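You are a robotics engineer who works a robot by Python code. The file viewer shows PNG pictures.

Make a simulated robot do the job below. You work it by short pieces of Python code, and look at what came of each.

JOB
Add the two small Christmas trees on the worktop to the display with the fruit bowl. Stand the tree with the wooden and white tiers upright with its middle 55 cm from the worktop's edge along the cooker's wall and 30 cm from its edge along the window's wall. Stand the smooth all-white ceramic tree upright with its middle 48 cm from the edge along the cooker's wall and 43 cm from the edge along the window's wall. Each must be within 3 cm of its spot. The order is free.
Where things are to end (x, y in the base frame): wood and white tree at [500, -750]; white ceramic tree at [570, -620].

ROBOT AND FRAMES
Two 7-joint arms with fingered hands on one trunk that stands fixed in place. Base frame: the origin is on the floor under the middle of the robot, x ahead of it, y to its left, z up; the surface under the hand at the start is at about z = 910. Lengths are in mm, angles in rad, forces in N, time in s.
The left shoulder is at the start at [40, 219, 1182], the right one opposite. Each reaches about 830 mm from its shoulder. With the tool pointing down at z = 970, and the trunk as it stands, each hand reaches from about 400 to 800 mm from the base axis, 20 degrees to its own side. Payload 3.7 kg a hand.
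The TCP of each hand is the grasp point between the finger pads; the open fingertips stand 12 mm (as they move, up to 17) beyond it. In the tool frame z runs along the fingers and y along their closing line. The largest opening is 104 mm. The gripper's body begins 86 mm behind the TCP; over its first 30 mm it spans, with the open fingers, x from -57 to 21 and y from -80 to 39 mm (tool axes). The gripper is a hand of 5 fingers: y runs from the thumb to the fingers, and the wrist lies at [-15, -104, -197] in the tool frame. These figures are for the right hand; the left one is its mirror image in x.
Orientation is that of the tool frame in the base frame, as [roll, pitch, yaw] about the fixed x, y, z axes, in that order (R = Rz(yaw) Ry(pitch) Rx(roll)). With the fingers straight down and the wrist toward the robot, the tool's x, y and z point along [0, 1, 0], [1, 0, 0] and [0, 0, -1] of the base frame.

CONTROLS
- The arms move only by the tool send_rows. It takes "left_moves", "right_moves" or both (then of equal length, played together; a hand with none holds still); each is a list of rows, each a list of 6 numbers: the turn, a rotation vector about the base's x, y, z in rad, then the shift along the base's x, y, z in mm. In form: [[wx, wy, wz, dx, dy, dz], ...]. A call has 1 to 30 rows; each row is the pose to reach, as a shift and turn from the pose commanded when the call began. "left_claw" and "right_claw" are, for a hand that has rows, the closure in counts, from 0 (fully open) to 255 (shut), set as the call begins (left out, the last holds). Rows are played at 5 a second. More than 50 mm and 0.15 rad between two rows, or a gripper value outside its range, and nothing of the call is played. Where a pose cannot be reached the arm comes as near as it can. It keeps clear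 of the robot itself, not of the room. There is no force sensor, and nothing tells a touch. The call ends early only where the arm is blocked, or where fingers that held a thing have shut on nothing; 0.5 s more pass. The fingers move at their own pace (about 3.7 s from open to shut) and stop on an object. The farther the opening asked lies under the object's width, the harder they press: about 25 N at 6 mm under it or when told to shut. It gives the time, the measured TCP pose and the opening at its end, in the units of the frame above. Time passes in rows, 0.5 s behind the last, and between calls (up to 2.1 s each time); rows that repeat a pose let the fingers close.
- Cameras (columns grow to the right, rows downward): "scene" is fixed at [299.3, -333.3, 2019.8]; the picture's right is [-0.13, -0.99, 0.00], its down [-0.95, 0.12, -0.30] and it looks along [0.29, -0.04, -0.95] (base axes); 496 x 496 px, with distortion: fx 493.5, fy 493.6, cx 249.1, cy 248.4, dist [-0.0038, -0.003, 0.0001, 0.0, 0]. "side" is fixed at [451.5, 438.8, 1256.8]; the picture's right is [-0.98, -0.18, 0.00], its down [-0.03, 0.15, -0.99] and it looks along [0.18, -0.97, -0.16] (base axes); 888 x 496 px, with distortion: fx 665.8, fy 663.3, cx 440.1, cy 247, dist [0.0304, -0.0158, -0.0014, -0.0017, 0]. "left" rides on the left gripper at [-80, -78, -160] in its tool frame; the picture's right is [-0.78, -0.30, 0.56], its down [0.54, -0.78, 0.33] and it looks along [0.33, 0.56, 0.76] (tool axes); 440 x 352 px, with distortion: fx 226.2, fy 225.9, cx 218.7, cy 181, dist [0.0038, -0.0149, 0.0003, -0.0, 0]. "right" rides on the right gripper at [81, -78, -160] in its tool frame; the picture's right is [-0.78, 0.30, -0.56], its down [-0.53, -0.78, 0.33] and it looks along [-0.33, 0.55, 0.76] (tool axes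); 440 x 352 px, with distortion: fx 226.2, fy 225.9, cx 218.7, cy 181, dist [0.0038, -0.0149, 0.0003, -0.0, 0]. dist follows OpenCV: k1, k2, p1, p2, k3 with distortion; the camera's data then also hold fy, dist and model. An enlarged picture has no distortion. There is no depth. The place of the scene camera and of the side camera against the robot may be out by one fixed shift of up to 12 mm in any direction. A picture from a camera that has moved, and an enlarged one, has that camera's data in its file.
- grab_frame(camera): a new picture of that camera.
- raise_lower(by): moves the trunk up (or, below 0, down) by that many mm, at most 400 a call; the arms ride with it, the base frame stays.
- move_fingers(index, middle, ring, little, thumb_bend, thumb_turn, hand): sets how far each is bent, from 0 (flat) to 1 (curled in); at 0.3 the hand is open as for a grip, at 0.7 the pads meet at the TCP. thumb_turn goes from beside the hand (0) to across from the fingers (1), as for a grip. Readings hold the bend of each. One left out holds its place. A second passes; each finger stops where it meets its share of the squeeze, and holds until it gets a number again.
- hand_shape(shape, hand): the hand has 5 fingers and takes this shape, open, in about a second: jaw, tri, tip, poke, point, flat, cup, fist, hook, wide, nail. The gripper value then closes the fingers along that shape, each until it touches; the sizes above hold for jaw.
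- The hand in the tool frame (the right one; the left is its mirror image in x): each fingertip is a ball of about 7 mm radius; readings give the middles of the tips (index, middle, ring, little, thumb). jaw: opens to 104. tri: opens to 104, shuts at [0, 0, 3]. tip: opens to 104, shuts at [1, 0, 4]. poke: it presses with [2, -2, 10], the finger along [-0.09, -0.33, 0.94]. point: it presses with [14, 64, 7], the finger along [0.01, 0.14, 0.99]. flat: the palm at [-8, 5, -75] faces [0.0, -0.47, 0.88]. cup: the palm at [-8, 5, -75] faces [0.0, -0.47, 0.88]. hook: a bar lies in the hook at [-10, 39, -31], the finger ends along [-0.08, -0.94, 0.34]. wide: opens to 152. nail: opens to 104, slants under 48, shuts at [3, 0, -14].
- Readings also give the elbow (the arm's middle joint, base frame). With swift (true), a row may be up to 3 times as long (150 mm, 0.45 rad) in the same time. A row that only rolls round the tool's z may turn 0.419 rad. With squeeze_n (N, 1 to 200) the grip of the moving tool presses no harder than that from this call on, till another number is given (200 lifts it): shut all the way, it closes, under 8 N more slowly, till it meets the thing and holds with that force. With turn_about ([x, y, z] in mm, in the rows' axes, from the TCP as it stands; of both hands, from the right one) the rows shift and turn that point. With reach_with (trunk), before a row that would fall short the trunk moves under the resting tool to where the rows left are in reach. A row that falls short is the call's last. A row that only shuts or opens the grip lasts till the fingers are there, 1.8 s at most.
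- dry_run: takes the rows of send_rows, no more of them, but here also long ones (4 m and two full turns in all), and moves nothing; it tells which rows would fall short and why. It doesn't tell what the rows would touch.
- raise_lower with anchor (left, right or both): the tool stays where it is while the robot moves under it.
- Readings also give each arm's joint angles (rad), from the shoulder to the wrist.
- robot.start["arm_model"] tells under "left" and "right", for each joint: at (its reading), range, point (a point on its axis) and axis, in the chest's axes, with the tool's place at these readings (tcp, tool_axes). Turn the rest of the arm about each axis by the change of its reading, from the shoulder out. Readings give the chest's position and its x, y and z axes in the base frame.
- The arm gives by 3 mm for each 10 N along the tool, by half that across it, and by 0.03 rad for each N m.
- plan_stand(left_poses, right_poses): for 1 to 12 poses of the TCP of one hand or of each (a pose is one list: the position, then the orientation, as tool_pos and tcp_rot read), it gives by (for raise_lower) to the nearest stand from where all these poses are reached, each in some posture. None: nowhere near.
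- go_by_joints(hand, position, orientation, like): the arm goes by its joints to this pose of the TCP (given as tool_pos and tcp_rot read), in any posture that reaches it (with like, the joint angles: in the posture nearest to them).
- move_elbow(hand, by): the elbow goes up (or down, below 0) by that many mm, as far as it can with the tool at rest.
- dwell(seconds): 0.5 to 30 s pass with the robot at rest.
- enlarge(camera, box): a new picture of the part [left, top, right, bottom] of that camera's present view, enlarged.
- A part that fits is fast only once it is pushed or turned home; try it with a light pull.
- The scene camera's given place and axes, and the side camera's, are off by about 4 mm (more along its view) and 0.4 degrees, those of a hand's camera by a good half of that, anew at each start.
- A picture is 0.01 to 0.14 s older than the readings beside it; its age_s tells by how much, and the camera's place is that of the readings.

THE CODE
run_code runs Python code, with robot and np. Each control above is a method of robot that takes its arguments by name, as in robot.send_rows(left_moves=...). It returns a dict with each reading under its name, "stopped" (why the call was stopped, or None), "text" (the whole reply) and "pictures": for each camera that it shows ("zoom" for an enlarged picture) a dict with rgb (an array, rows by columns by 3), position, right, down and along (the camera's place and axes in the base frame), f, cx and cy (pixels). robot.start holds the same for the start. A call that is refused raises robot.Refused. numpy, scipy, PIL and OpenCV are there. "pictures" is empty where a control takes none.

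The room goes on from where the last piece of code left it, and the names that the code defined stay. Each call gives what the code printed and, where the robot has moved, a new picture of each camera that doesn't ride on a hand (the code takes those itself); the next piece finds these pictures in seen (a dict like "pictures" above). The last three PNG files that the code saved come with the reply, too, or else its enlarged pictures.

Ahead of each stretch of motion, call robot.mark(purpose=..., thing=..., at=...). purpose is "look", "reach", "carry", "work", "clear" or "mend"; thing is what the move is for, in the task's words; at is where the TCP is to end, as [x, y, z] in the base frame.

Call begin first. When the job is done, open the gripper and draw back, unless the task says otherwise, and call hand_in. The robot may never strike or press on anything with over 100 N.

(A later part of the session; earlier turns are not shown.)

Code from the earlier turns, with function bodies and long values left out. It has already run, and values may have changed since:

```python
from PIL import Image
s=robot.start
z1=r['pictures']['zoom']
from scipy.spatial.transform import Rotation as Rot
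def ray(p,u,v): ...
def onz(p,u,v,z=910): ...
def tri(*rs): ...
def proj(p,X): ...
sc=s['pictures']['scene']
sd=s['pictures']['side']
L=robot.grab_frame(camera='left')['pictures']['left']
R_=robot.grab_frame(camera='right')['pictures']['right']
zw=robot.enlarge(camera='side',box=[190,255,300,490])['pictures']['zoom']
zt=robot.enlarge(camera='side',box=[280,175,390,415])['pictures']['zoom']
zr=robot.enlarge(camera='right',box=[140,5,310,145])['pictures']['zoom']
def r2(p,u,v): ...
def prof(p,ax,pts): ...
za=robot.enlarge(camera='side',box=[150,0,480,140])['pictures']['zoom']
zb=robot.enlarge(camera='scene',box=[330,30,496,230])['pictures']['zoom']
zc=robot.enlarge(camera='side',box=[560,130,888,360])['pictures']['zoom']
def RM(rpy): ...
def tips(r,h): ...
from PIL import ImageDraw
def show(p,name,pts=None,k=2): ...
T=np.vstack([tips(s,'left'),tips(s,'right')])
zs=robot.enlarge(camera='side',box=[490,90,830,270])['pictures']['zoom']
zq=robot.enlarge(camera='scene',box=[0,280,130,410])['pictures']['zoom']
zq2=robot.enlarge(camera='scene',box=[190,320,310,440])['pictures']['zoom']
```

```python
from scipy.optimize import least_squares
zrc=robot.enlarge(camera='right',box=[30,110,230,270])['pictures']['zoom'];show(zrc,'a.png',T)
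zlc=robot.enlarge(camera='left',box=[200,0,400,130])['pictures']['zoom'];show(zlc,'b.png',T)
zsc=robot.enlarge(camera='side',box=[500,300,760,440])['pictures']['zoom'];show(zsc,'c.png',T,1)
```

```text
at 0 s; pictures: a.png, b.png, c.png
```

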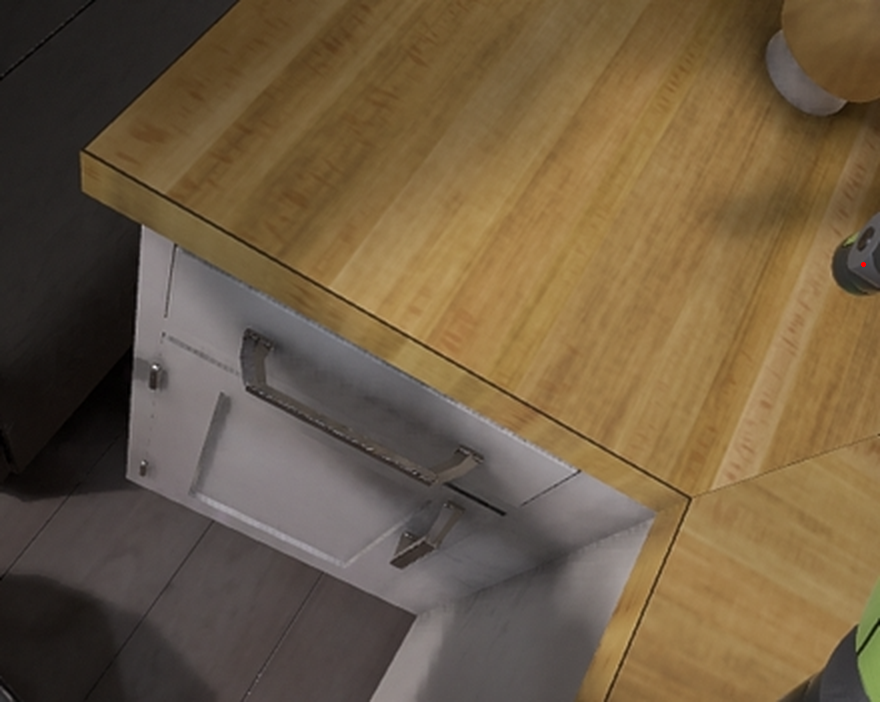

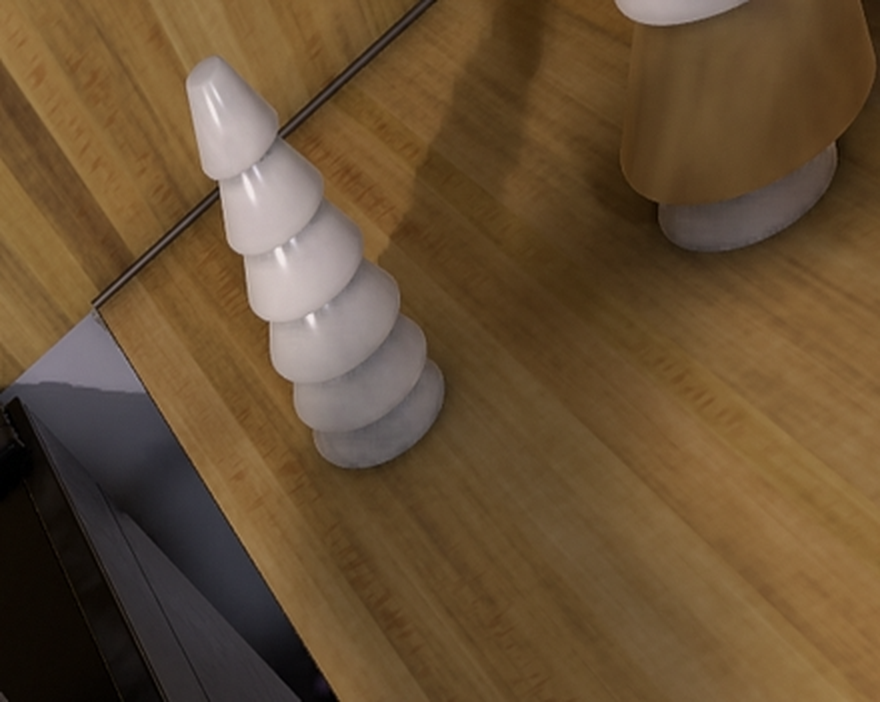

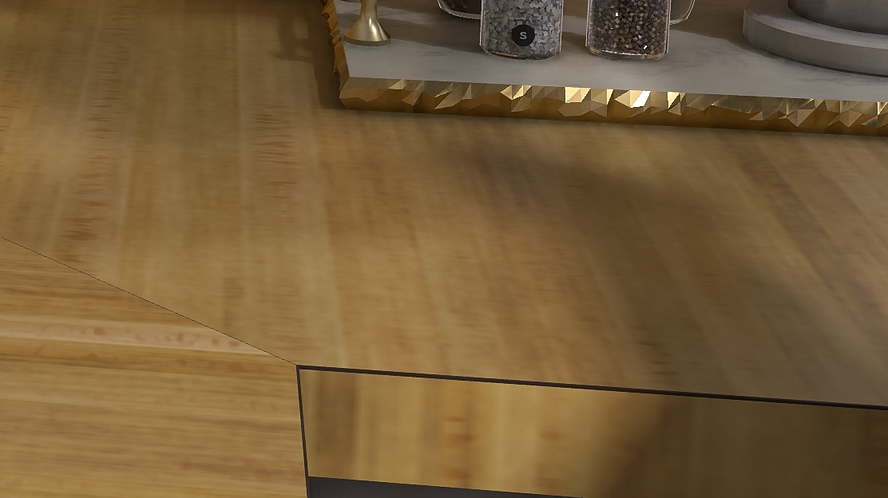

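```python
def h(u,v): return ((u-.5)/2,(v-.5)/2)
obs=[('scene',z1,'wt',(92,133)),('side',zw,'wt',h(858,48)),('right',zr,'wt',h(334,73)),('left',zlc,'wt',h(204,70)),
('scene',z1,'tt',(339,93.5)),('side',zt,'tt',h(864,30)),('right',zr,'tt',h(730,273)),
('scene',zq2,'c1',h(751,173)),('side',zsc,'c1',(297,365)),('right',zrc,'c1',h(691,498)),
('scene',zq,'c2',h(988,612)),('right',zrc,'c2',h(82,151)),('left',L,'c2',h(669,484)),
('right',zr,'c3',h(197,85)),('left',zlc,'c3',h(94,304)),
('side',za,'cab',(153,88)),('scene',sc,'cab',h(105,249)),
('side',zsc,'tray',(349,77)),('scene',sc,'tray',h(899,672)),('right',R_,'tray',h(581,590)),
('side',zs,T[4],h(1097,805)),('side',zs,T[3],h(177,662)),('side',zs,T[2],h(165,795)),('side',zs,T[9],h(1561,298)),
('scene',zq,T[3]*0+T[0],h(514,236)),('scene',zq2,T[5],h(341,410)),('scene',zq2,T[8],h(622,375)),('right',zrc,T[5],h(859,268))]
cams=['scene','side','left','right'];names=['wt','tt','c1','c2','c3','cab','tray']
X0={n:tri(*[ray(p,*uv) for c,p,m,uv in obs if isinstance(m,str) and m==n])[0] for n in names}
def corr(p,v):
    q=dict(p);Rr=Rot.from_rotvec(v[3:]).as_matrix()
    q['position']=p['position']+v[:3]
    for k in('right','down','along'):q[k]=Rr@p[k]
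    return q
def unpack(x):
    C={c:x[6*i:6*i+6].copy() for i,c in enumerate(cams)};sh=x[24:27]
    C['scene'][:3]+=sh;C['side'][:3]+=sh
    return C,{n:x[27+3*i:30+3*i] for i,n in enumerate(names)}
def res(x):
    C,P=unpack(x);r=[]
    for c,p,m,uv in obs:
        X=P[m] if isinstance(m,str) else m
        q=corr(p,C[c]);o,d=ray(q,*uv)
        e=np.cross(X-o,d)
        r+=list(e/(1.0 if isinstance(m,str) else 1.2))
    for i,c in enumerate(cams):
        a=(3,0.005) if i<2 else (1.6,0.004)
        r+=list(x[6*i:6*i+3]/a[0])+list(x[6*i+3:6*i+6]/a[1])
    r+=list(x[24:27]/6)
    r+=[(P['c1'][2]-P['c2'][2])/0.5]
    return np.array(r)
x0=np.concatenate([np.zeros(27)]+[X0[n] for n in names])
sol=least_squares(res,x0,x_scale=np.array(([1,1,1,.002,.002,.002]*4)+[1]*(3+3*len(names))))
C,P=unpack(sol.x);print(sol.cost);print(C);print(P)
print(np.linalg.norm(sol.fun[:3*len(obs)].reshape(-1,3),axis=1))
print('white');prof(corr(zw,C['side']),P['wt'][:2],[((823,52),(893,48)),((790,195),(940,185)),((808,215),(924,205)),((770,340),(971,325)),((789,368),(953,352)),((752,485),(1000,460)),((782,520),(975,497)),((738,635),(1027,603)),((773,678),(997,650)),((736,778),(1042,742)),((768,825),(1013,792)),((740,900),(1048,858))])
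print('wood');prof(corr(zt,C['side']),P['tt'][:2],[((773,335),(970,332)),((790,352),(955,347)),((745,565),(1008,555)),((773,592),(982,582)),((731,815),(1033,800)),((778,855),(990,845)),((774,930),(997,920))])
```

```text
13.803027076254347
{'scene': array([-0.367,  6.184, -5.185, -0.002, -0.001,  0.002]), 'side': array([ 7.02 ,  2.369, -3.545,  0.006,  0.003, -0.   ]), 'left': array([-1.991,  1.751,  2.064,  0.004, -0.001,  0.001]), 'right': array([ 0.962, -0.172,  0.319,  0.001, -0.001, -0.002])}
{'wt': array([ 782.746, -181.099, 1121.511]), 'tt': array([ 751.196, -369.54 , 1197.061]), 'c1': array([ 418.703, -415.391,  905.9  ]), 'c2': array([419.921, -79.714, 905.912]), 'c3': array([1070.241,  -78.581,  898.222]), 'cab': array([ 745.653,  -78.077, 1341.175]), 'tray': array([ 380.337, -783.652,  921.33 ])}
[0.445 0.894 0.388 0.837 0.175 0.131 0.15  0.294 0.168 0.26  0.968 0.627 1.539 0.268 0.268 0.129 0.129 0.135 0.204 0.091 1.057 0.827 0.855 0.932 0.838 1.305
 1.418 0.267]
white
z 1122  dia 16.2  mid [ 782.782 -180.974]
z 1087  dia 35.1  mid [ 782.466 -180.751]
z 1082  dia 27.2  mid [ 782.584 -180.886]
z 1051  dia 47.4  mid [ 782.474 -180.338]
z 1044  dia 38.8  mid [ 782.837 -180.448]
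z 1016  dia 58.9  mid [ 782.409 -179.876]
z 1006  dia 46.0  mid [ 782.596 -180.324]
z 978  dia 69.3  mid [ 782.178 -179.462]
z 966  dia 53.9  mid [ 782.592 -180.008]
z 940  dia 74.0  mid [ 782.059 -179.251]
z 927  dia 59.5  mid [ 782.733 -179.68 ]
z 908  dia 75.1  mid [ 782.173 -179.127]
wood
z 1102  dia 60.8  mid [ 750.783 -368.548]
z 1097  dia 51.0  mid [ 750.766 -368.892]
z 1030  dia 82.2  mid [ 750.527 -367.692]
z 1021  dia 65.5  mid [ 750.783 -368.363]
z 948  dia 95.8  mid [ 750.374 -366.998]
z 933  dia 67.5  mid [ 750.748 -368.293]
z 908  dia 71.4  mid [ 750.779 -368.118]
at 0 s; pictures: none, as the robot has not moved
```

```python
def side_R(psi,pitch=5,roll=10):
    B=np.array([[0,0,1],[0,-1,0],[1,0,0]],float).T   # x up, y right, z ahead
    return Rot.from_euler('z',psi,degrees=True).as_matrix()@Rot.from_euler('y',pitch,degrees=True).as_matrix()@Rot.from_euler('x',-roll,degrees=True).as_matrix()@B
def bez(Pts,n=400):
    from math import comb
    Pts=np.array(Pts,float);k=len(Pts)-1;t=np.linspace(0,1,n)[:,None]
    return sum(comb(k,i)*(1-t)**(k-i)*t**i*Pts[i] for i in range(k+1))
def ease(t): return 0.5-0.5*np.cos(np.pi*np.clip(t,0,1))
def path(curve,R0,R1,n,r0=0,r1=1):
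    sL=np.r_[0,np.cumsum(np.linalg.norm(np.diff(curve,axis=0),axis=1))]
    w=Rot.from_matrix(R1@R0.T).as_rotvec();out=[]
    for i in range(1,n+1):
        t=i/n;a=ease(t)*sL[-1]
        p=np.array([np.interp(a,sL,curve[:,j]) for j in range(3)])
        out.append((p,Rot.from_rotvec(w*ease((t-r0)/(r1-r0))).as_matrix()@R0))
    return out
def rows(ps,c):
    rr=[list(map(float,np.r_[Rot.from_matrix(R@c[1].T).as_rotvec(),p-c[0]])) for p,R in ps]
    return rr
def steps(ps,c):
    q=[c]+ps
    return max(np.linalg.norm(a[0]-b[0]) for a,b in zip(q,q[1:])),max(Rot.from_matrix(a[1]@b[1].T).magnitude() for a,b in zip(q,q[1:]))
cmd=(np.array(s['right_tool_pos']),RM(s['right_tcp_rot']))
Rg=side_R(20);print(Rg)
G1=np.array([751,-369,1094.])
zd=np.array([np.cos(np.radians(20)),np.sin(np.radians(20)),0])
pre=G1-85*zd
ps=path(bez([cmd[0],cmd[0]+[120,-50,-70],pre-110*zd,pre]),cmd[1],Rg,25)
print(steps(ps,cmd))
r=robot.dry_run(right_moves=rows(ps,cmd));print(r)
key=[(pre,Rg),(G1,Rg),(G1+[-30,0,50],Rg),(np.array([560,-550,1144.]),side_R(0)),(np.array([500,-750,1094.]),side_R(-20)),(np.array([420,-720,1094.]),side_R(-20)),(np.array([500,-450,1070.]),side_R(5)),(np.array([782,-180,1041.]),side_R(30)),(np.array([570,-620,1041.]),side_R(-10)),(np.array([480,-590,1041.]),side_R(-10))]
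r=robot.dry_run(right_moves=rows(key,cmd));print(r['text'])
```

```text
[[ 0.021  0.351  0.936]
 [ 0.193 -0.92   0.341]
 [ 0.981  0.173 -0.087]]
(np.float64(27.09768619046512), 0.11016180935625176)
{'stopped': None, 'text': 'every row is in reach\nright fingertips at the last pose, as now bent (base frame): [[694.0, -447.0, 1112.0], [695.0, -451.0, 1095.0], [691.0, -455.0, 1079.0], [672.0, -463.0, 1065.0], [652.0, -341.0, 1086.0]]', 'every row is in reach': '', 'right fingertips at the last pose, as now bent (base frame)': [[694.0, -447.0, 1112.0], [695.0, -451.0, 1095.0], [691.0, -455.0, 1079.0], [672.0, -463.0, 1065.0], [652.0, -341.0, 1086.0]], 'pictures': {}}
right hand would fall short: row 3, 4, 5, 7, 8, 9 (row 3: joint 5, 7 at its end (1 is at the shoulder); short by 40.0 mm and 0.0 rad; another posture of the arm reaches the last pose; with reach_with the robot looks for a place from which the rows are in reach)
right fingertips at the last pose, as now bent (base frame): [[475.0, -643.0, 1059.0], [473.0, -647.0, 1042.0], [468.0, -649.0, 1026.0], [447.0, -646.0, 1012.0], [491.0, -530.0, 1033.0]]
at 0 s; pictures: scene, side
```

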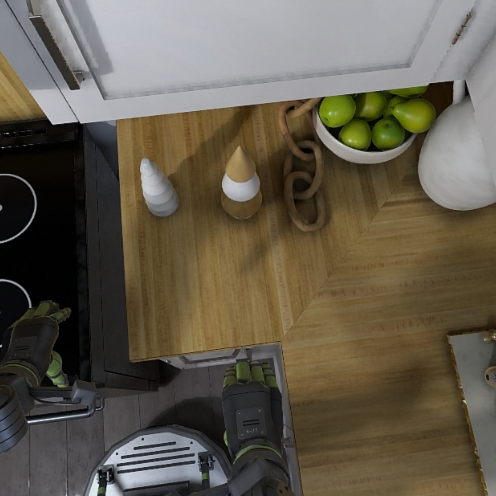

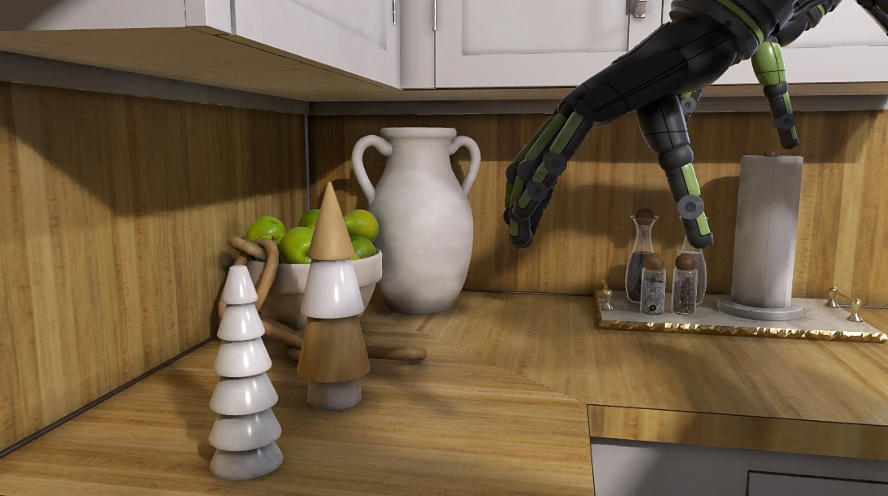

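```python
am=s['arm_model']['right'];q0=np.array(am['at']);AX=np.array(am['axis']);AX/=np.linalg.norm(AX,axis=1)[:,None];PT=np.array(am['point']);RG=np.array(am['range'])
chest=np.array(s['chest position']);CA=np.array(s['chest axes']).T
def fk(q):
    R=np.eye(3);t=np.zeros(3);ax=[];pt=[]
    for i in range(7):
        ax.append(R@AX[i]);pt.append(R@PT[i]+t)
        Ri=Rot.from_rotvec(AX[i]*(q[i]-q0[i])).as_matrix()
        t=t+R@(PT[i]-Ri@PT[i]);R=R@Ri
    p=R@np.array(am['tcp'])+t;Rt=R@np.array(am['tool_axes']).T
    return chest+CA@p,CA@Rt,np.array(ax)@CA.T,np.array(pt)@CA.T+chest
print(fk(q0)[0],fk(q0)[3])
def ik(q,p,R,W=np.ones(7)):
    q=q.copy()
    for it in range(60):
        pp,RR,ax,pt=fk(q)
        e=np.r_[(p-pp)/300,Rot.from_matrix(R@RR.T).as_rotvec()]
        if np.linalg.norm(e)<1e-4:break
        J=np.vstack([np.cross(ax,pp-pt).T/300,ax.T])*W
        dq=W*(J.T@np.linalg.solve(J@J.T+1e-4*np.eye(6),e))
        q+=dq*min(1,0.1/np.abs(dq).max())
    return q
def sim(q,ps,pr=3):
    for i,(p,R) in enumerate(ps):
        q=ik(q,p,R)
        if pr and (i%pr==pr-1 or i==len(ps)-1):
            pt=fk(q)[3];print(i,p.round(),q.round(2),'el',pt[3].round(),'wr',pt[5].round())
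    return q
q=sim(q0,ps)
def family(q,p,R,n=14,st=0.25):
    q=ik(q,p,R);out=[]
    for sg in (-1,1):
        qq=q.copy();prev=None;o=[]
        for k in range(n):
            for _ in range(3):
                pp,RR,ax,pt=fk(qq);J=np.vstack([np.cross(ax,pp-pt).T/300,ax.T]);v=np.linalg.svd(J)[2][-1]
                if prev is None: v*=sg*np.sign(v[2])
                elif v@prev<0: v=-v
                prev=v;qq=ik(qq+v*st/3,p,R)
            o.append(qq.copy())
        out+= o[::-1]+[q] if sg<0 else o
    for qq in out:print(qq.round(2),fk(qq)[3][3].round(),'' if np.all((qq>RG[:,0])&(qq<RG[:,1])) else 'X')
family(q,G1,Rg,8,0.5)
```

```text
[ 289.134 -311.838 1253.544] [[  39.841 -151.317 1182.816]
 [  39.814 -219.817 1182.8  ]
 [  16.313 -302.876 1222.877]
 [ -24.877 -493.544 1330.786]
 [  44.58  -448.754 1379.407]
 [ 184.686 -326.631 1450.803]
 [ 217.751 -326.67  1406.876]]
2 [ 302. -319. 1243.] [ 0.57  2.02  0.26  2.18 -1.12  1.41 -2.43] el [ -20. -504. 1313.] wr [ 190. -340. 1436.]
5 [ 337. -334. 1223.] [ 0.69  1.86  0.07  2.21 -1.32  1.35 -2.31] el [  -3. -524. 1265.] wr [ 205. -366. 1400.]
8 [ 391. -356. 1193.] [ 0.99  1.84 -0.46  2.23 -1.54  1.05 -2.16] el [ -13. -528. 1238.] wr [ 229. -398. 1342.]
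11 [ 457. -380. 1160.] [ 0.98  1.81 -0.76  2.19 -1.94  0.66 -1.77] el [  -4. -531. 1230.] wr [ 266. -423. 1267.]
14 [ 529. -400. 1128.] [ 1.01  1.63 -1.01  2.07 -2.64  0.53 -1.05] el [  43. -537. 1193.] wr [ 316. -429. 1190.]
17 [ 595. -408. 1106.] [ 0.94  1.4  -1.05  1.89 -3.19  0.61 -0.47] el [ 103. -529. 1149.] wr [ 373. -416. 1128.]
20 [ 645. -405. 1096.] [ 0.89  1.18 -1.    1.72 -3.42  0.7  -0.24] el [ 153. -507. 1105.] wr [ 422. -391. 1092.]
23 [ 670. -399. 1094.] [ 0.89  1.06 -0.97  1.63 -3.5   0.75 -0.17] el [ 178. -489. 1085.] wr [ 448. -373. 1079.]
24 [ 671. -398. 1094.] [ 0.89  1.05 -0.97  1.62 -3.51  0.75 -0.16] el [ 180. -487. 1083.] wr [ 450. -372. 1078.]
[ 1.85 -0.13 -3.79  1.27 -2.9   0.84  1.88] [ 348. -192. 1253.] X
[ 1.95  0.06 -3.48  1.27 -3.    0.88  1.58] [ 341. -246. 1282.] X
[ 1.99  0.28 -3.17  1.27 -3.12  0.9   1.28] [ 327. -307. 1288.] X
[ 1.96  0.49 -2.84  1.27 -3.23  0.9   0.98] [ 309. -364. 1271.] X
[ 1.85  0.67 -2.5   1.27 -3.33  0.86  0.71] [ 291. -406. 1238.] X
[ 1.68  0.78 -2.13  1.27 -3.41  0.82  0.46] [ 276. -432. 1197.] X
[ 1.47  0.84 -1.75  1.27 -3.47  0.77  0.24] [ 264. -443. 1155.] X
[ 1.24  0.84 -1.37  1.27 -3.51  0.72  0.01] [ 256. -443. 1114.] X
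[ 1.04  0.78 -1.    1.27 -3.54  0.65 -0.23] [ 249. -431. 1071.] X
[ 0.87  0.67 -0.65  1.27 -3.54  0.58 -0.52] [ 247. -407. 1030.] X
[ 0.77  0.51 -0.34  1.27 -3.49  0.51 -0.85] [ 249. -370.  996.] X
[ 0.74  0.35 -0.08  1.27 -3.39  0.46 -1.23] [ 255. -327.  975.] X
[ 0.74  0.19  0.15  1.27 -3.26  0.43 -1.62] [ 265. -283.  967.] X
[ 0.78  0.04  0.36  1.27 -3.11  0.42 -2.02] [ 276. -241.  971.] X
[ 0.85 -0.09  0.58  1.27 -2.96  0.44 -2.41] [ 289. -202.  986.] X
[ 0.96 -0.21  0.83  1.27 -2.84  0.48 -2.79] [ 303. -167. 1013.] 
[ 1.1  -0.31  1.12  1.27 -2.77  0.54 -3.15] [ 318. -141. 1052.] X
at 0 s; pictures: none, as the robot has not moved
```

```python
qf=np.array([1.75,0.75,-2.3,1.3,-0.25,-0.85,-2.55])
for nm,p,R in [('pre',pre,Rg),('G1',G1,Rg),('P1',np.array([500,-750,1094.]),side_R(-20)),('P1 back',np.array([420,-720,1094.]),side_R(-20)),('G2',np.array([782,-180,1041.]),side_R(35)),('P2',np.array([570,-620,1041.]),side_R(-5))]:
    print(nm);family(qf,p,R,3,0.45)
qpre=ik(qf,pre,Rg);print(qpre)
for t in np.linspace(0,1,11):
    p,R,ax,pt=fk(q0+(qpre-q0)*t);print(p.round(),R[:,2],R[:,0],pt[3].round(),pt[5].round())
```

```text
pre
[ 2.15  0.43 -3.21  1.62 -0.13 -1.11 -1.88] [ 291. -353. 1325.] X
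[ 2.14  0.66 -2.96  1.62 -0.22 -1.06 -2.15] [ 264. -411. 1302.] X
[ 2.05  0.86 -2.68  1.62 -0.29 -1.01 -2.41] [ 238. -454. 1265.] X
[ 1.88  1.   -2.36  1.62 -0.33 -0.95 -2.63] [ 219. -479. 1224.] 
[ 1.66  1.08 -2.03  1.62 -0.36 -0.9  -2.8 ] [ 205. -491. 1188.] 
[ 1.41  1.12 -1.69  1.62 -0.37 -0.85 -2.95] [ 195. -496. 1155.] 
[ 1.16  1.11 -1.35  1.62 -0.37 -0.81 -3.1 ] [ 187. -495. 1123.] X
G1
[ 1.99  0.24 -3.22  1.27  0.04 -0.9  -1.82] [ 329. -297. 1288.] X
[ 1.97  0.44 -2.93  1.27 -0.06 -0.9  -2.08] [ 314. -350. 1278.] X
[ 1.9   0.61 -2.63  1.27 -0.16 -0.88 -2.34] [ 297. -393. 1251.] X
[ 1.76  0.74 -2.3   1.27 -0.24 -0.84 -2.57] [ 283. -422. 1217.] 
[ 1.59  0.82 -1.96  1.27 -0.3  -0.8  -2.78] [ 271. -438. 1179.] 
[ 1.39  0.85 -1.62  1.27 -0.35 -0.75 -2.98] [ 261. -444. 1141.] 
[ 1.19  0.83 -1.28  1.27 -0.38 -0.7  -3.18] [ 254. -441. 1103.] X
P1
[ 2.42  1.09 -3.34  1.41 -0.05 -1.01 -2.29] [ 148. -503. 1277.] X
[ 2.47  1.31 -3.11  1.41 -0.16 -0.98 -2.58] [ 106. -526. 1234.] X
[ 2.32  1.45 -2.78  1.41 -0.22 -0.95 -2.76] [  85. -534. 1200.] X
[ 2.05  1.5  -2.44  1.41 -0.25 -0.94 -2.83] [  79. -535. 1186.] 
[ 1.75  1.51 -2.11  1.41 -0.26 -0.93 -2.86] [  76. -536. 1179.] 
[ 1.44  1.52 -1.78  1.41 -0.26 -0.93 -2.88] [  74. -536. 1174.] 
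[ 1.13  1.52 -1.45  1.41 -0.27 -0.92 -2.9 ] [  73. -536. 1170.] 
P1 back
[ 2.94  2.34 -2.47  1.76 -0.3  -0.74 -3.94] [  13. -456.  971.] X
[ 2.72  2.16 -2.5   1.76 -0.35 -0.82 -3.61] [ -13. -490. 1024.] X
[ 2.45  1.99 -2.46  1.76 -0.36 -0.9  -3.32] [ -23. -515. 1083.] X
[ 2.12  1.87 -2.3   1.76 -0.35 -0.96 -3.11] [ -20. -528. 1131.] X
[ 1.77  1.8  -2.06  1.76 -0.33 -1.   -2.97] [ -13. -533. 1163.] 
[ 1.42  1.77 -1.8   1.76 -0.32 -1.03 -2.88] [  -6. -534. 1185.] 
[ 1.08  1.77 -1.52  1.76 -0.3  -1.06 -2.79] [   3. -535. 1204.] 
G2
[ 1.79 -0.04 -3.18  1.08  0.07 -0.89 -1.76] [ 353. -208. 1233.] X
[ 1.77  0.13 -2.87  1.08 -0.08 -0.89 -2.  ] [ 352. -256. 1227.] X
[ 1.7   0.29 -2.56  1.08 -0.22 -0.86 -2.24] [ 347. -299. 1207.] 
[ 1.59  0.4  -2.24  1.08 -0.34 -0.81 -2.46] [ 338. -330. 1175.] 
[ 1.44  0.48 -1.9   1.08 -0.45 -0.75 -2.68] [ 327. -349. 1138.] 
[ 1.27  0.5  -1.56  1.08 -0.54 -0.67 -2.89] [ 315. -355. 1099.] 
[ 1.11  0.48 -1.23  1.08 -0.61 -0.59 -3.11] [ 303. -348. 1060.] X
P2
[ 2.09  0.76 -3.32  1.52 -0.05 -1.17 -1.93] [ 246. -441. 1279.] X
[ 2.12  0.99 -3.08  1.52 -0.18 -1.14 -2.2 ] [ 200. -484. 1257.] X
[ 2.03  1.18 -2.78  1.52 -0.29 -1.09 -2.42] [ 163. -510. 1222.] X
[ 1.83  1.29 -2.44  1.52 -0.35 -1.05 -2.58] [ 140. -521. 1193.] 
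[ 1.57  1.35 -2.09  1.52 -0.39 -1.02 -2.67] [ 127. -525. 1172.] 
[ 1.29  1.37 -1.75  1.52 -0.42 -0.99 -2.75] [ 118. -527. 1156.] 
[ 1.    1.37 -1.41  1.52 -0.44 -0.96 -2.81] [ 111. -527. 1141.] 
[ 1.877  1.001 -2.363  1.623 -0.333 -0.948 -2.625]
[ 289. -312. 1254.] [-0. -0. -1.] [ 0.001  1.    -0.   ] [ -25. -494. 1331.] [ 185. -327. 1451.]
[ 327. -301. 1252.] [ 0.073  0.344 -0.936] [-0.039  0.939  0.342] [ -22. -511. 1294.] [ 209. -384. 1423.]
[ 369. -296. 1259.] [ 0.147  0.63  -0.763] [-0.077  0.776  0.626] [ -10. -525. 1258.] [ 238. -428. 1383.]
[ 415. -298. 1265.] [ 0.22   0.821 -0.526] [-0.103  0.556  0.825] [  10. -533. 1226.] [ 272. -455. 1335.]
[ 465. -305. 1263.] [ 0.297  0.911 -0.285] [-0.108  0.329  0.938] [  37. -537. 1201.] [ 309. -463. 1284.]
[ 517. -312. 1246.] [ 0.388  0.917 -0.091] [-0.091  0.136  0.987] [  68. -536. 1183.] [ 346. -456. 1235.]
[ 567. -317. 1216.] [0.497 0.867 0.027] [-0.06   0.003  0.998] [ 102. -531. 1174.] [ 379. -436. 1190.]
[ 610. -321. 1176.] [0.617 0.784 0.061] [-0.025 -0.059  0.998] [ 136. -523. 1174.] [ 406. -411. 1151.]
[ 643. -332. 1135.] [0.739 0.674 0.027] [ 0.004 -0.045  0.999] [ 168. -511. 1182.] [ 426. -387. 1118.]
[ 663. -357. 1103.] [ 0.848  0.528 -0.039] [0.02  0.041 0.999] [ 196. -496. 1200.] [ 440. -373. 1093.]
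[ 671. -398. 1094.] [ 0.936  0.341 -0.087] [0.021 0.193 0.981] [ 219. -479. 1224.] [ 449. -372. 1078.]
at 0 s; pictures: none, as the robot has not moved
```

```python
def fam(q,p,R,n=40,st=0.08):
    q=ik(q,p,R);out=[]
    for sg in (-1,1):
        qq=q.copy();prev=None;o=[]
        for k in range(n):
            pp,RR,ax,pt=fk(qq);J=np.vstack([np.cross(ax,pp-pt).T/300,ax.T]);v=np.linalg.svd(J)[2][-1]
            if prev is None: v*=sg*np.sign(v[2])
            elif v@prev<0: v=-v
            prev=v;qq=ik(qq+v*st,p,R);o.append(qq.copy())
        out+= o[::-1]+[q] if sg<0 else o
    return np.array(out)
def marg(Q): return np.minimum(Q-RG[:,0],RG[:,1]-Q).min(-1)
qm=np.array([1.4,1.1,-1.7,1.5,-0.3,-0.9,-2.8])
for pitch,roll in((0,8),(0,0)):
  for nm,p,psis in [('G1',G1,(10,25)),('P1',[500,-750,1094.],(-20,-35,-45)),('G2',[782,-180,1041.],(25,35)),('P2',[570,-620,1041.],(0,-15))]:
    for psi in psis:
      R=side_R(psi,pitch,roll)
      for back in (0,70):
        pp=np.array(p)-back*R[:,2]
        Q=fam(qm,pp,R,14,0.15);m=marg(Q);i=m.argmax();ok=Q[m>0]
        print(pitch,roll,nm,psi,back,Q[i].round(2),'m%.2f'%m[i],fk(Q[i])[3][3].round(),[fk(o)[3][3][2].round() for o in ok[[0,-1]]] if len(ok) else None)
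```

```text
0 8 G1 10 0 [ 1.66  0.68 -2.16  1.24 -0.14 -1.07 -2.65] m0.36 [ 297. -407. 1194.] [np.float64(1231.0), np.float64(1115.0)]
0 8 G1 10 70 [ 1.7   0.89 -2.16  1.59 -0.22 -1.21 -2.69] m0.31 [ 251. -457. 1200.] [np.float64(1242.0), np.float64(1134.0)]
0 8 G1 25 0 [ 1.59  0.82 -2.03  1.22 -0.48 -0.75 -2.5 ] m0.50 [ 270. -439. 1179.] [np.float64(1226.0), np.float64(1095.0)]
0 8 G1 25 70 [ 1.62  1.04 -2.04  1.5  -0.53 -0.8  -2.54] m0.46 [ 215. -485. 1183.] [np.float64(1231.0), np.float64(1096.0)]
0 8 P1 -20 0 [ 1.76  1.49 -2.18  1.39 -0.32 -0.98 -2.68] m0.32 [  84. -534. 1180.] [np.float64(1190.0), np.float64(1120.0)]
0 8 P1 -20 70 [-0.25  1.91 -0.56  1.68 -0.22 -1.19 -2.29] m0.65 [  80. -522. 1272.] [np.float64(1115.0), np.float64(1272.0)]
0 8 P1 -35 0 [ 1.81  1.32 -2.3   1.34 -0.06 -1.29 -2.74] m0.26 [ 134. -523. 1192.] [np.float64(1208.0), np.float64(1130.0)]
0 8 P1 -35 70 [ 1.98  1.53 -2.38  1.69 -0.17 -1.46 -2.84] m0.17 [  70. -536. 1180.] [np.float64(1182.0), np.float64(1142.0)]
0 8 P1 -45 0 [ 1.76  1.19 -2.29  1.24  0.1  -1.45 -2.76] m0.24 [ 171. -509. 1195.] [np.float64(1213.0), np.float64(1135.0)]
0 8 P1 -45 70 [ 1.83  1.36 -2.27  1.61 -0.   -1.67 -2.81] m0.19 [ 120. -527. 1191.] [np.float64(1206.0), np.float64(1142.0)]
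0 8 G2 25 0 [ 1.48  0.36 -2.06  1.04 -0.27 -1.   -2.59] m0.41 [ 341. -314. 1146.] [np.float64(1190.0), np.float64(1068.0)]
0 8 G2 25 70 [ 1.57  0.55 -2.17  1.42 -0.28 -1.19 -2.57] m0.40 [ 319. -371. 1172.] [np.float64(1214.0), np.float64(1082.0)]
0 8 G2 35 0 [ 1.48  0.43 -2.06  1.04 -0.47 -0.82 -2.44] m0.51 [ 334. -336. 1146.] [np.float64(1190.0), np.float64(1046.0)]
0 8 G2 35 70 [ 1.51  0.66 -2.06  1.38 -0.52 -0.94 -2.49] m0.50 [ 300. -401. 1158.] [np.float64(1211.0), np.float64(1060.0)]
0 8 P2 0 0 [ 1.44  1.36 -1.99  1.47 -0.56 -0.95 -2.48] m0.52 [ 122. -526. 1164.] [np.float64(1197.0), np.float64(1053.0)]
0 8 P2 0 70 [ 1.44  1.57 -2.01  1.7  -0.64 -1.   -2.48] m0.52 [  57. -537. 1172.] [np.float64(1172.0), np.float64(1169.0)]
0 8 P2 -15 0 [ 1.53  1.23 -2.1   1.49 -0.27 -1.27 -2.63] m0.38 [ 161. -513. 1168.] [np.float64(1204.0), np.float64(1081.0)]
0 8 P2 -15 70 [ 1.54  1.42 -2.12  1.78 -0.36 -1.39 -2.66] m0.34 [ 104. -531. 1170.] [np.float64(1186.0), np.float64(1083.0)]
0 0 G1 10 0 [ 1.68  0.69 -2.13  1.27 -0.04 -1.03 -2.62] m0.38 [ 294. -410. 1199.] [np.float64(1237.0), np.float64(1118.0)]
0 0 G1 10 70 [ 1.72  0.91 -2.13  1.61 -0.12 -1.18 -2.66] m0.35 [ 248. -459. 1204.] [np.float64(1261.0), np.float64(1124.0)]
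0 0 G1 25 0 [ 1.61  0.83 -2.01  1.25 -0.34 -0.69 -2.52] m0.48 [ 267. -442. 1184.] [np.float64(1243.0), np.float64(1112.0)]
0 0 G1 25 70 [ 1.65  1.06 -2.02  1.53 -0.39 -0.75 -2.56] m0.44 [ 211. -488. 1187.] [np.float64(1235.0), np.float64(1112.0)]
0 0 P1 -20 0 [ 1.88  1.5  -2.26  1.41 -0.2  -0.94 -2.68] m0.31 [  80. -535. 1182.] [np.float64(1189.0), np.float64(1128.0)]
0 0 P1 -20 70 [-0.13  1.91 -0.61  1.7  -0.16 -1.1  -2.28] m0.66 [  68. -523. 1273.] [np.float64(1126.0), np.float64(1286.0)]
0 0 P1 -35 0 [ 1.83  1.33 -2.26  1.36  0.02 -1.26 -2.71] m0.29 [ 129. -525. 1194.] [np.float64(1209.0), np.float64(1126.0)]
0 0 P1 -35 70 [ 2.    1.54 -2.34  1.71 -0.09 -1.43 -2.79] m0.21 [  66. -537. 1179.] [np.float64(1182.0), np.float64(1150.0)]
0 0 P1 -45 0 [ 1.78  1.21 -2.25  1.26  0.17 -1.42 -2.71] m0.30 [ 167. -511. 1197.] [np.float64(1215.0), np.float64(1130.0)]
0 0 P1 -45 70 [ 1.85  1.38 -2.24  1.63  0.07 -1.65 -2.74] m0.26 [ 117. -528. 1192.] [np.float64(1206.0), np.float64(1125.0)]
0 0 G2 25 0 [ 1.55  0.35 -2.14  1.07 -0.11 -0.97 -2.51] m0.43 [ 343. -312. 1165.] [np.float64(1199.0), np.float64(1071.0)]
0 0 G2 25 70 [ 1.59  0.56 -2.14  1.46 -0.19 -1.15 -2.53] m0.43 [ 317. -375. 1178.] [np.float64(1234.0), np.float64(1070.0)]
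0 0 G2 35 0 [ 1.5   0.45 -2.03  1.08 -0.36 -0.77 -2.45] m0.54 [ 332. -341. 1153.] [np.float64(1199.0), np.float64(1061.0)]
0 0 G2 35 70 [ 1.53  0.68 -2.04  1.41 -0.41 -0.88 -2.48] m0.52 [ 297. -405. 1163.] [np.float64(1230.0), np.float64(1064.0)]
0 0 P2 0 0 [ 1.46  1.38 -1.96  1.51 -0.45 -0.89 -2.48] m0.53 [ 115. -528. 1167.] [np.float64(1198.0), np.float64(1061.0)]
0 0 P2 0 70 [-0.27  1.64 -0.33  1.73 -0.52 -0.97 -2.38] m0.62 [  62. -537. 1193.] [np.float64(1168.0), np.float64(1193.0)]
0 0 P2 -15 0 [ 1.55  1.25 -2.07  1.52 -0.19 -1.23 -2.59] m0.41 [ 155. -516. 1171.] [np.float64(1207.0), np.float64(1073.0)]
0 0 P2 -15 70 [ 1.56  1.44 -2.09  1.81 -0.27 -1.35 -2.61] m0.39 [  98. -532. 1172.] [np.float64(1193.0), np.float64(1073.0)]
at 0 s; pictures: none, as the robot has not moved
```

```python
Rg=side_R(25,0,8);G1=np.array([751,-369,1093.]);pre=G1-105*Rg[:,2]
Q=fam(qm,pre,Rg,14,0.1);qpre=Q[marg(Q).argmax()];print(qpre,pre)
jp=[]
for t in np.linspace(0,1,13)[1:]:
    p,R,ax,pt=fk(q0+(qpre-q0)*t);jp.append((p,R))
    tp=p+np.array(s['right_fingertips'])@R.T
    print(p.round(),pt[3].round(),pt[5].round(),'tree',np.linalg.norm(tp[:,:2]-G1[:2],axis=1).min().round(),'cam',(p+R@[81,-78,-160]).round(),'thumb',tp[4].round())
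RP1=side_R(-25,0,8);P1=np.array([500,-750,1093.])
Rg2=side_R(35,0,8);G2=np.array([782.5,-180.5,1040.]);RP2=side_R(-8,0,8);P2=np.array([570,-620,1040.])
key=jp+[(G1,Rg),(G1+[-20,0,45],Rg),(np.array([580,-530,1140.]),side_R(0,0,8)),(P1+[0,0,30],RP1),(P1,RP1),(P1-60*RP1[:,2],RP1),(np.array([520,-520,1070.]),side_R(5,0,8)),(G2-90*Rg2[:,2],Rg2),(G2,Rg2),(G2+[0,0,30],Rg2),(np.array([640,-420,1075.]),side_R(12,0,8)),(P2,RP2),(P2-90*RP2[:,2],RP2)]
r=robot.dry_run(right_moves=rows(key,cmd));print(r['text'])
```

```text
[ 1.66   1.149 -2.083  1.612 -0.572 -0.818 -2.54 ] [ 655.838 -413.375 1093.   ]
[ 321. -306. 1253.] [ -23. -507. 1304.] [ 204. -371. 1432.] tree 372.0 cam [ 231. -269. 1423.] thumb [ 262. -305. 1247.]
[ 355. -304. 1257.] [ -17. -518. 1278.] [ 225. -410. 1405.] tree 339.0 cam [ 252. -309. 1423.] thumb [ 297. -301. 1247.]
[ 391. -308. 1262.] [  -6. -526. 1253.] [ 248. -441. 1371.] tree 303.0 cam [ 276. -348. 1415.] thumb [ 334. -301. 1249.]
[ 428. -316. 1263.] [   8. -533. 1230.] [ 274. -462. 1333.] tree 265.0 cam [ 302. -382. 1398.] thumb [ 373. -304. 1249.]
[ 467. -328. 1259.] [  26. -536. 1210.] [ 301. -473. 1293.] tree 227.0 cam [ 330. -410. 1372.] thumb [ 413. -309. 1245.]
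[ 506. -340. 1246.] [  47. -537. 1193.] [ 328. -475. 1252.] tree 189.0 cam [ 359. -428. 1342.] thumb [ 454. -315. 1235.]
[ 543. -352. 1226.] [  69. -536. 1181.] [ 353. -469. 1212.] tree 154.0 cam [ 388. -437. 1308.] thumb [ 494. -320. 1218.]
[ 578. -361. 1199.] [  93. -533. 1173.] [ 377. -457. 1175.] tree 125.0 cam [ 413. -437. 1273.] thumb [ 532. -325. 1194.]
[ 607. -371. 1168.] [ 118. -528. 1169.] [ 397. -441. 1141.] tree 105.0 cam [ 436. -432. 1239.] thumb [ 566. -329. 1165.]
[ 630. -381. 1137.] [ 142. -521. 1170.] [ 413. -426. 1110.] tree 96.0 cam [ 453. -422. 1209.] thumb [ 595. -334. 1135.]
[ 647. -395. 1110.] [ 165. -512. 1176.] [ 425. -413. 1084.] tree 101.0 cam [ 466. -411. 1183.] thumb [ 617. -344. 1107.]
[ 656. -413. 1093.] [ 186. -502. 1186.] [ 434. -405. 1064.] tree 117.0 cam [ 473. -401. 1162.] thumb [ 633. -360. 1085.]
every row is in reach
right fingertips at the last pose, as now bent (base frame): [[476.0, -661.0, 1056.0], [476.0, -665.0, 1039.0], [472.0, -667.0, 1022.0], [453.0, -664.0, 1007.0], [491.0, -547.0, 1034.0]]
at 0 s; pictures: scene, side
```

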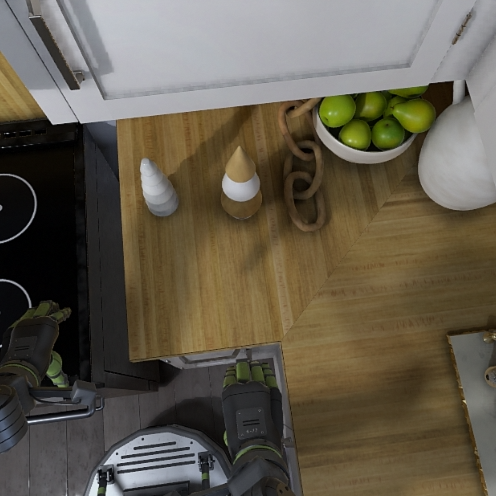

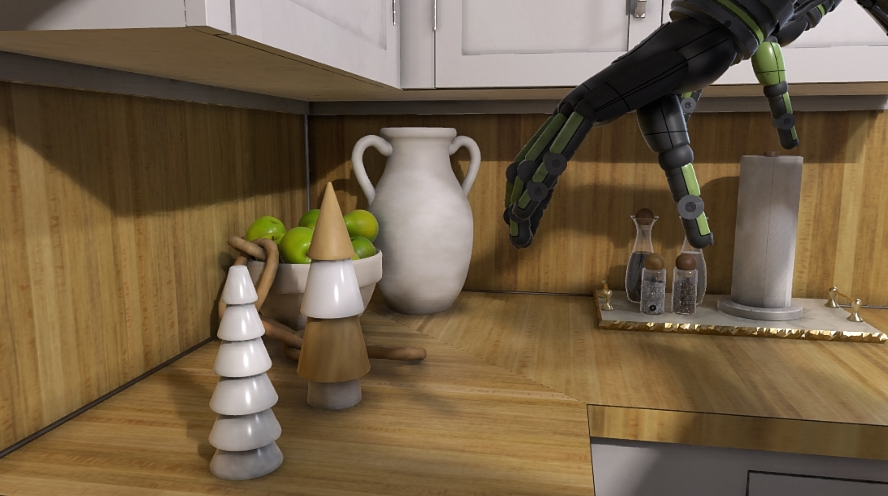

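```python
def rpy(R): return [float(a) for a in Rot.from_matrix(R).as_euler('xyz')]
def fl(p): return [round(float(a),1) for a in p]
def rep(r):
    for k in ('stopped','time_s','right_tool_pos','right_tcp_rot','right_finger_gap','right_bend','right_fingertips','right_joint angles','right_elbow','chest position','left_tool_pos'): print(k,r.get(k))
robot.mark(purpose='reach',thing='wood and white tree',at=fl(G1))
r=robot.go_by_joints(hand='right',position=fl(pre),orientation=rpy(Rg),like=[float(a) for a in qpre])
print(r['text']);print(rpy(Rg))
cmd=(pre.copy(),Rg.copy())
hp=robot.grab_frame(camera='right')['pictures']['right']
def ring(c,z,rad,n=24):
    a=np.linspace(0,2*np.pi,n,endpoint=False);return np.c_[c[0]+rad*np.cos(a),c[1]+rad*np.sin(a),np.full(n,z)]
def woodm(c): return np.vstack([[c[0],c[1],1197],ring(c,1102,30.4),ring(c,1030,41.1),ring(c,948,47.9),ring(c,908,35.7)])
def whitem(c): return np.vstack([[c[0],c[1],1122],ring(c,1087,17.5,12),ring(c,1051,23.7,16),ring(c,1016,29.5),ring(c,978,34.6),ring(c,940,37),ring(c,908,37.5)])
show(hp,'a.png',np.vstack([woodm(G1),whitem(G2),tips(r,'right')]))
```

```text
time_s: 5.3
left_tool_pos: [426.1, -34.8, 1188.2]
left_tcp_rot: [-3.139, -0.003, 1.569]
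left_finger_gap: 103.7
left_shape: jaw
left_bend: [0.3, 0.3, 0.3, 0.3, 0.3, 0.97]
left_fingertips: [[-6.0, 58.4, 2.4], [11.6, 59.5, 4.0], [28.2, 60.3, 0.2], [43.2, 56.9, -19.0], [0.0, -58.6, 2.2]]
left_joint angles: [2.213, 0.236, -1.581, 1.766, -1.578, 1.559, -1.611]
left_elbow: [290.1, 272.7, 1368.6]
right_tool_pos: [656.2, -414.1, 1093.6]
right_tcp_rot: [1.567, -1.435, 2.008]
right_finger_gap: 103.9
right_shape: jaw
right_bend: [0.3, 0.3, 0.3, 0.3, 0.3, 0.97]
right_fingertips: [[6.0, 58.1, 2.8], [-10.4, 59.5, 4.4], [-27.8, 59.0, 0.8], [-42.3, 57.1, -19.0], [0.3, -58.8, 1.9]]
right_joint angles: [1.66, 1.161, -2.072, 1.63, -0.562, -0.82, -2.557]
right_elbow: [181.9, -505.1, 1187.7]
trunk travel left (down, up): [-419.0, 53.0]
chest position: [2.4, -1.3, 1183.1]
chest axes: [[1.0, 0.0, -0.0021], [0.0, 1.0, 0.0019], [0.0021, -0.0019, 1.0]]
[1.5707963267948961, -1.4311699866353502, 2.0071286397934793]
at 5 s; pictures: scene, side, a.png
```

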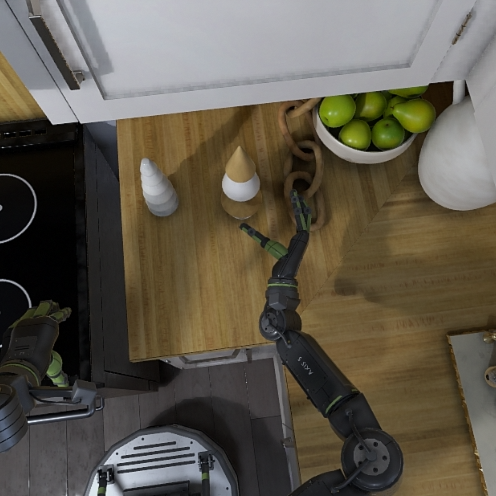

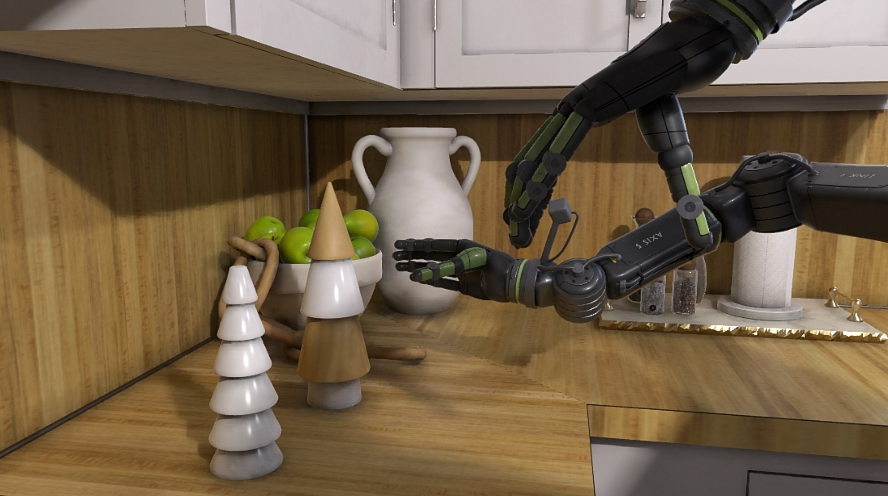

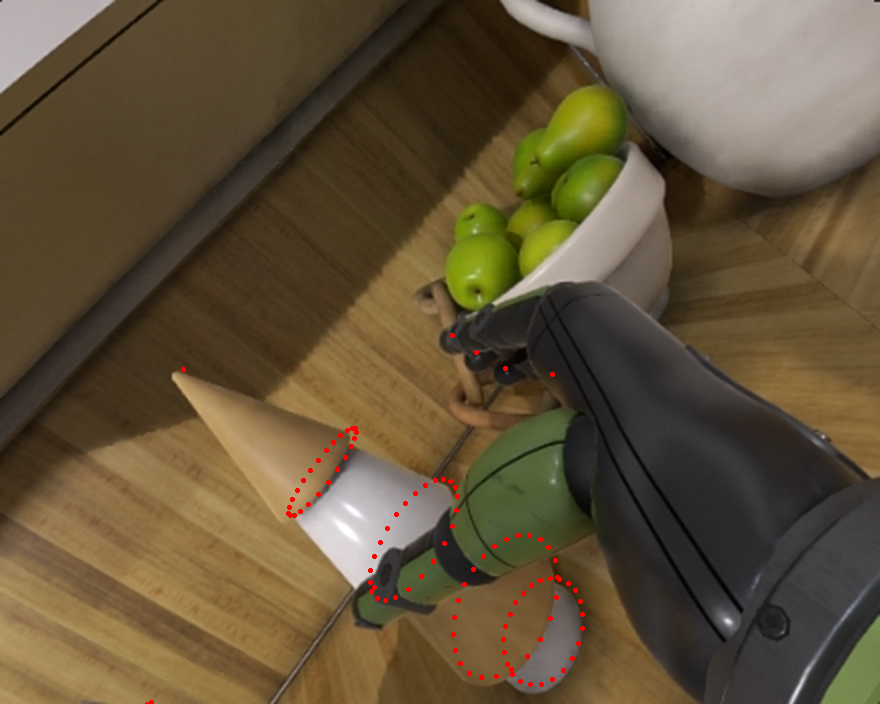

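```python
def look(cam,box,name,pts=None,k=2):
    p=robot.enlarge(camera=cam,box=box)['pictures']['zoom']
    if cam in('scene','side'):p=corr(p,C[cam])
    show(p,name,pts,k);return p
M=np.vstack([woodm(G1),whitem(G2),tips(r,'right')])
a=look('scene',[200,130,330,260],'a.png',M);b=look('side',[270,175,520,330],'b.png',M)
```

```text
at 5 s; pictures: a.png, b.png
```

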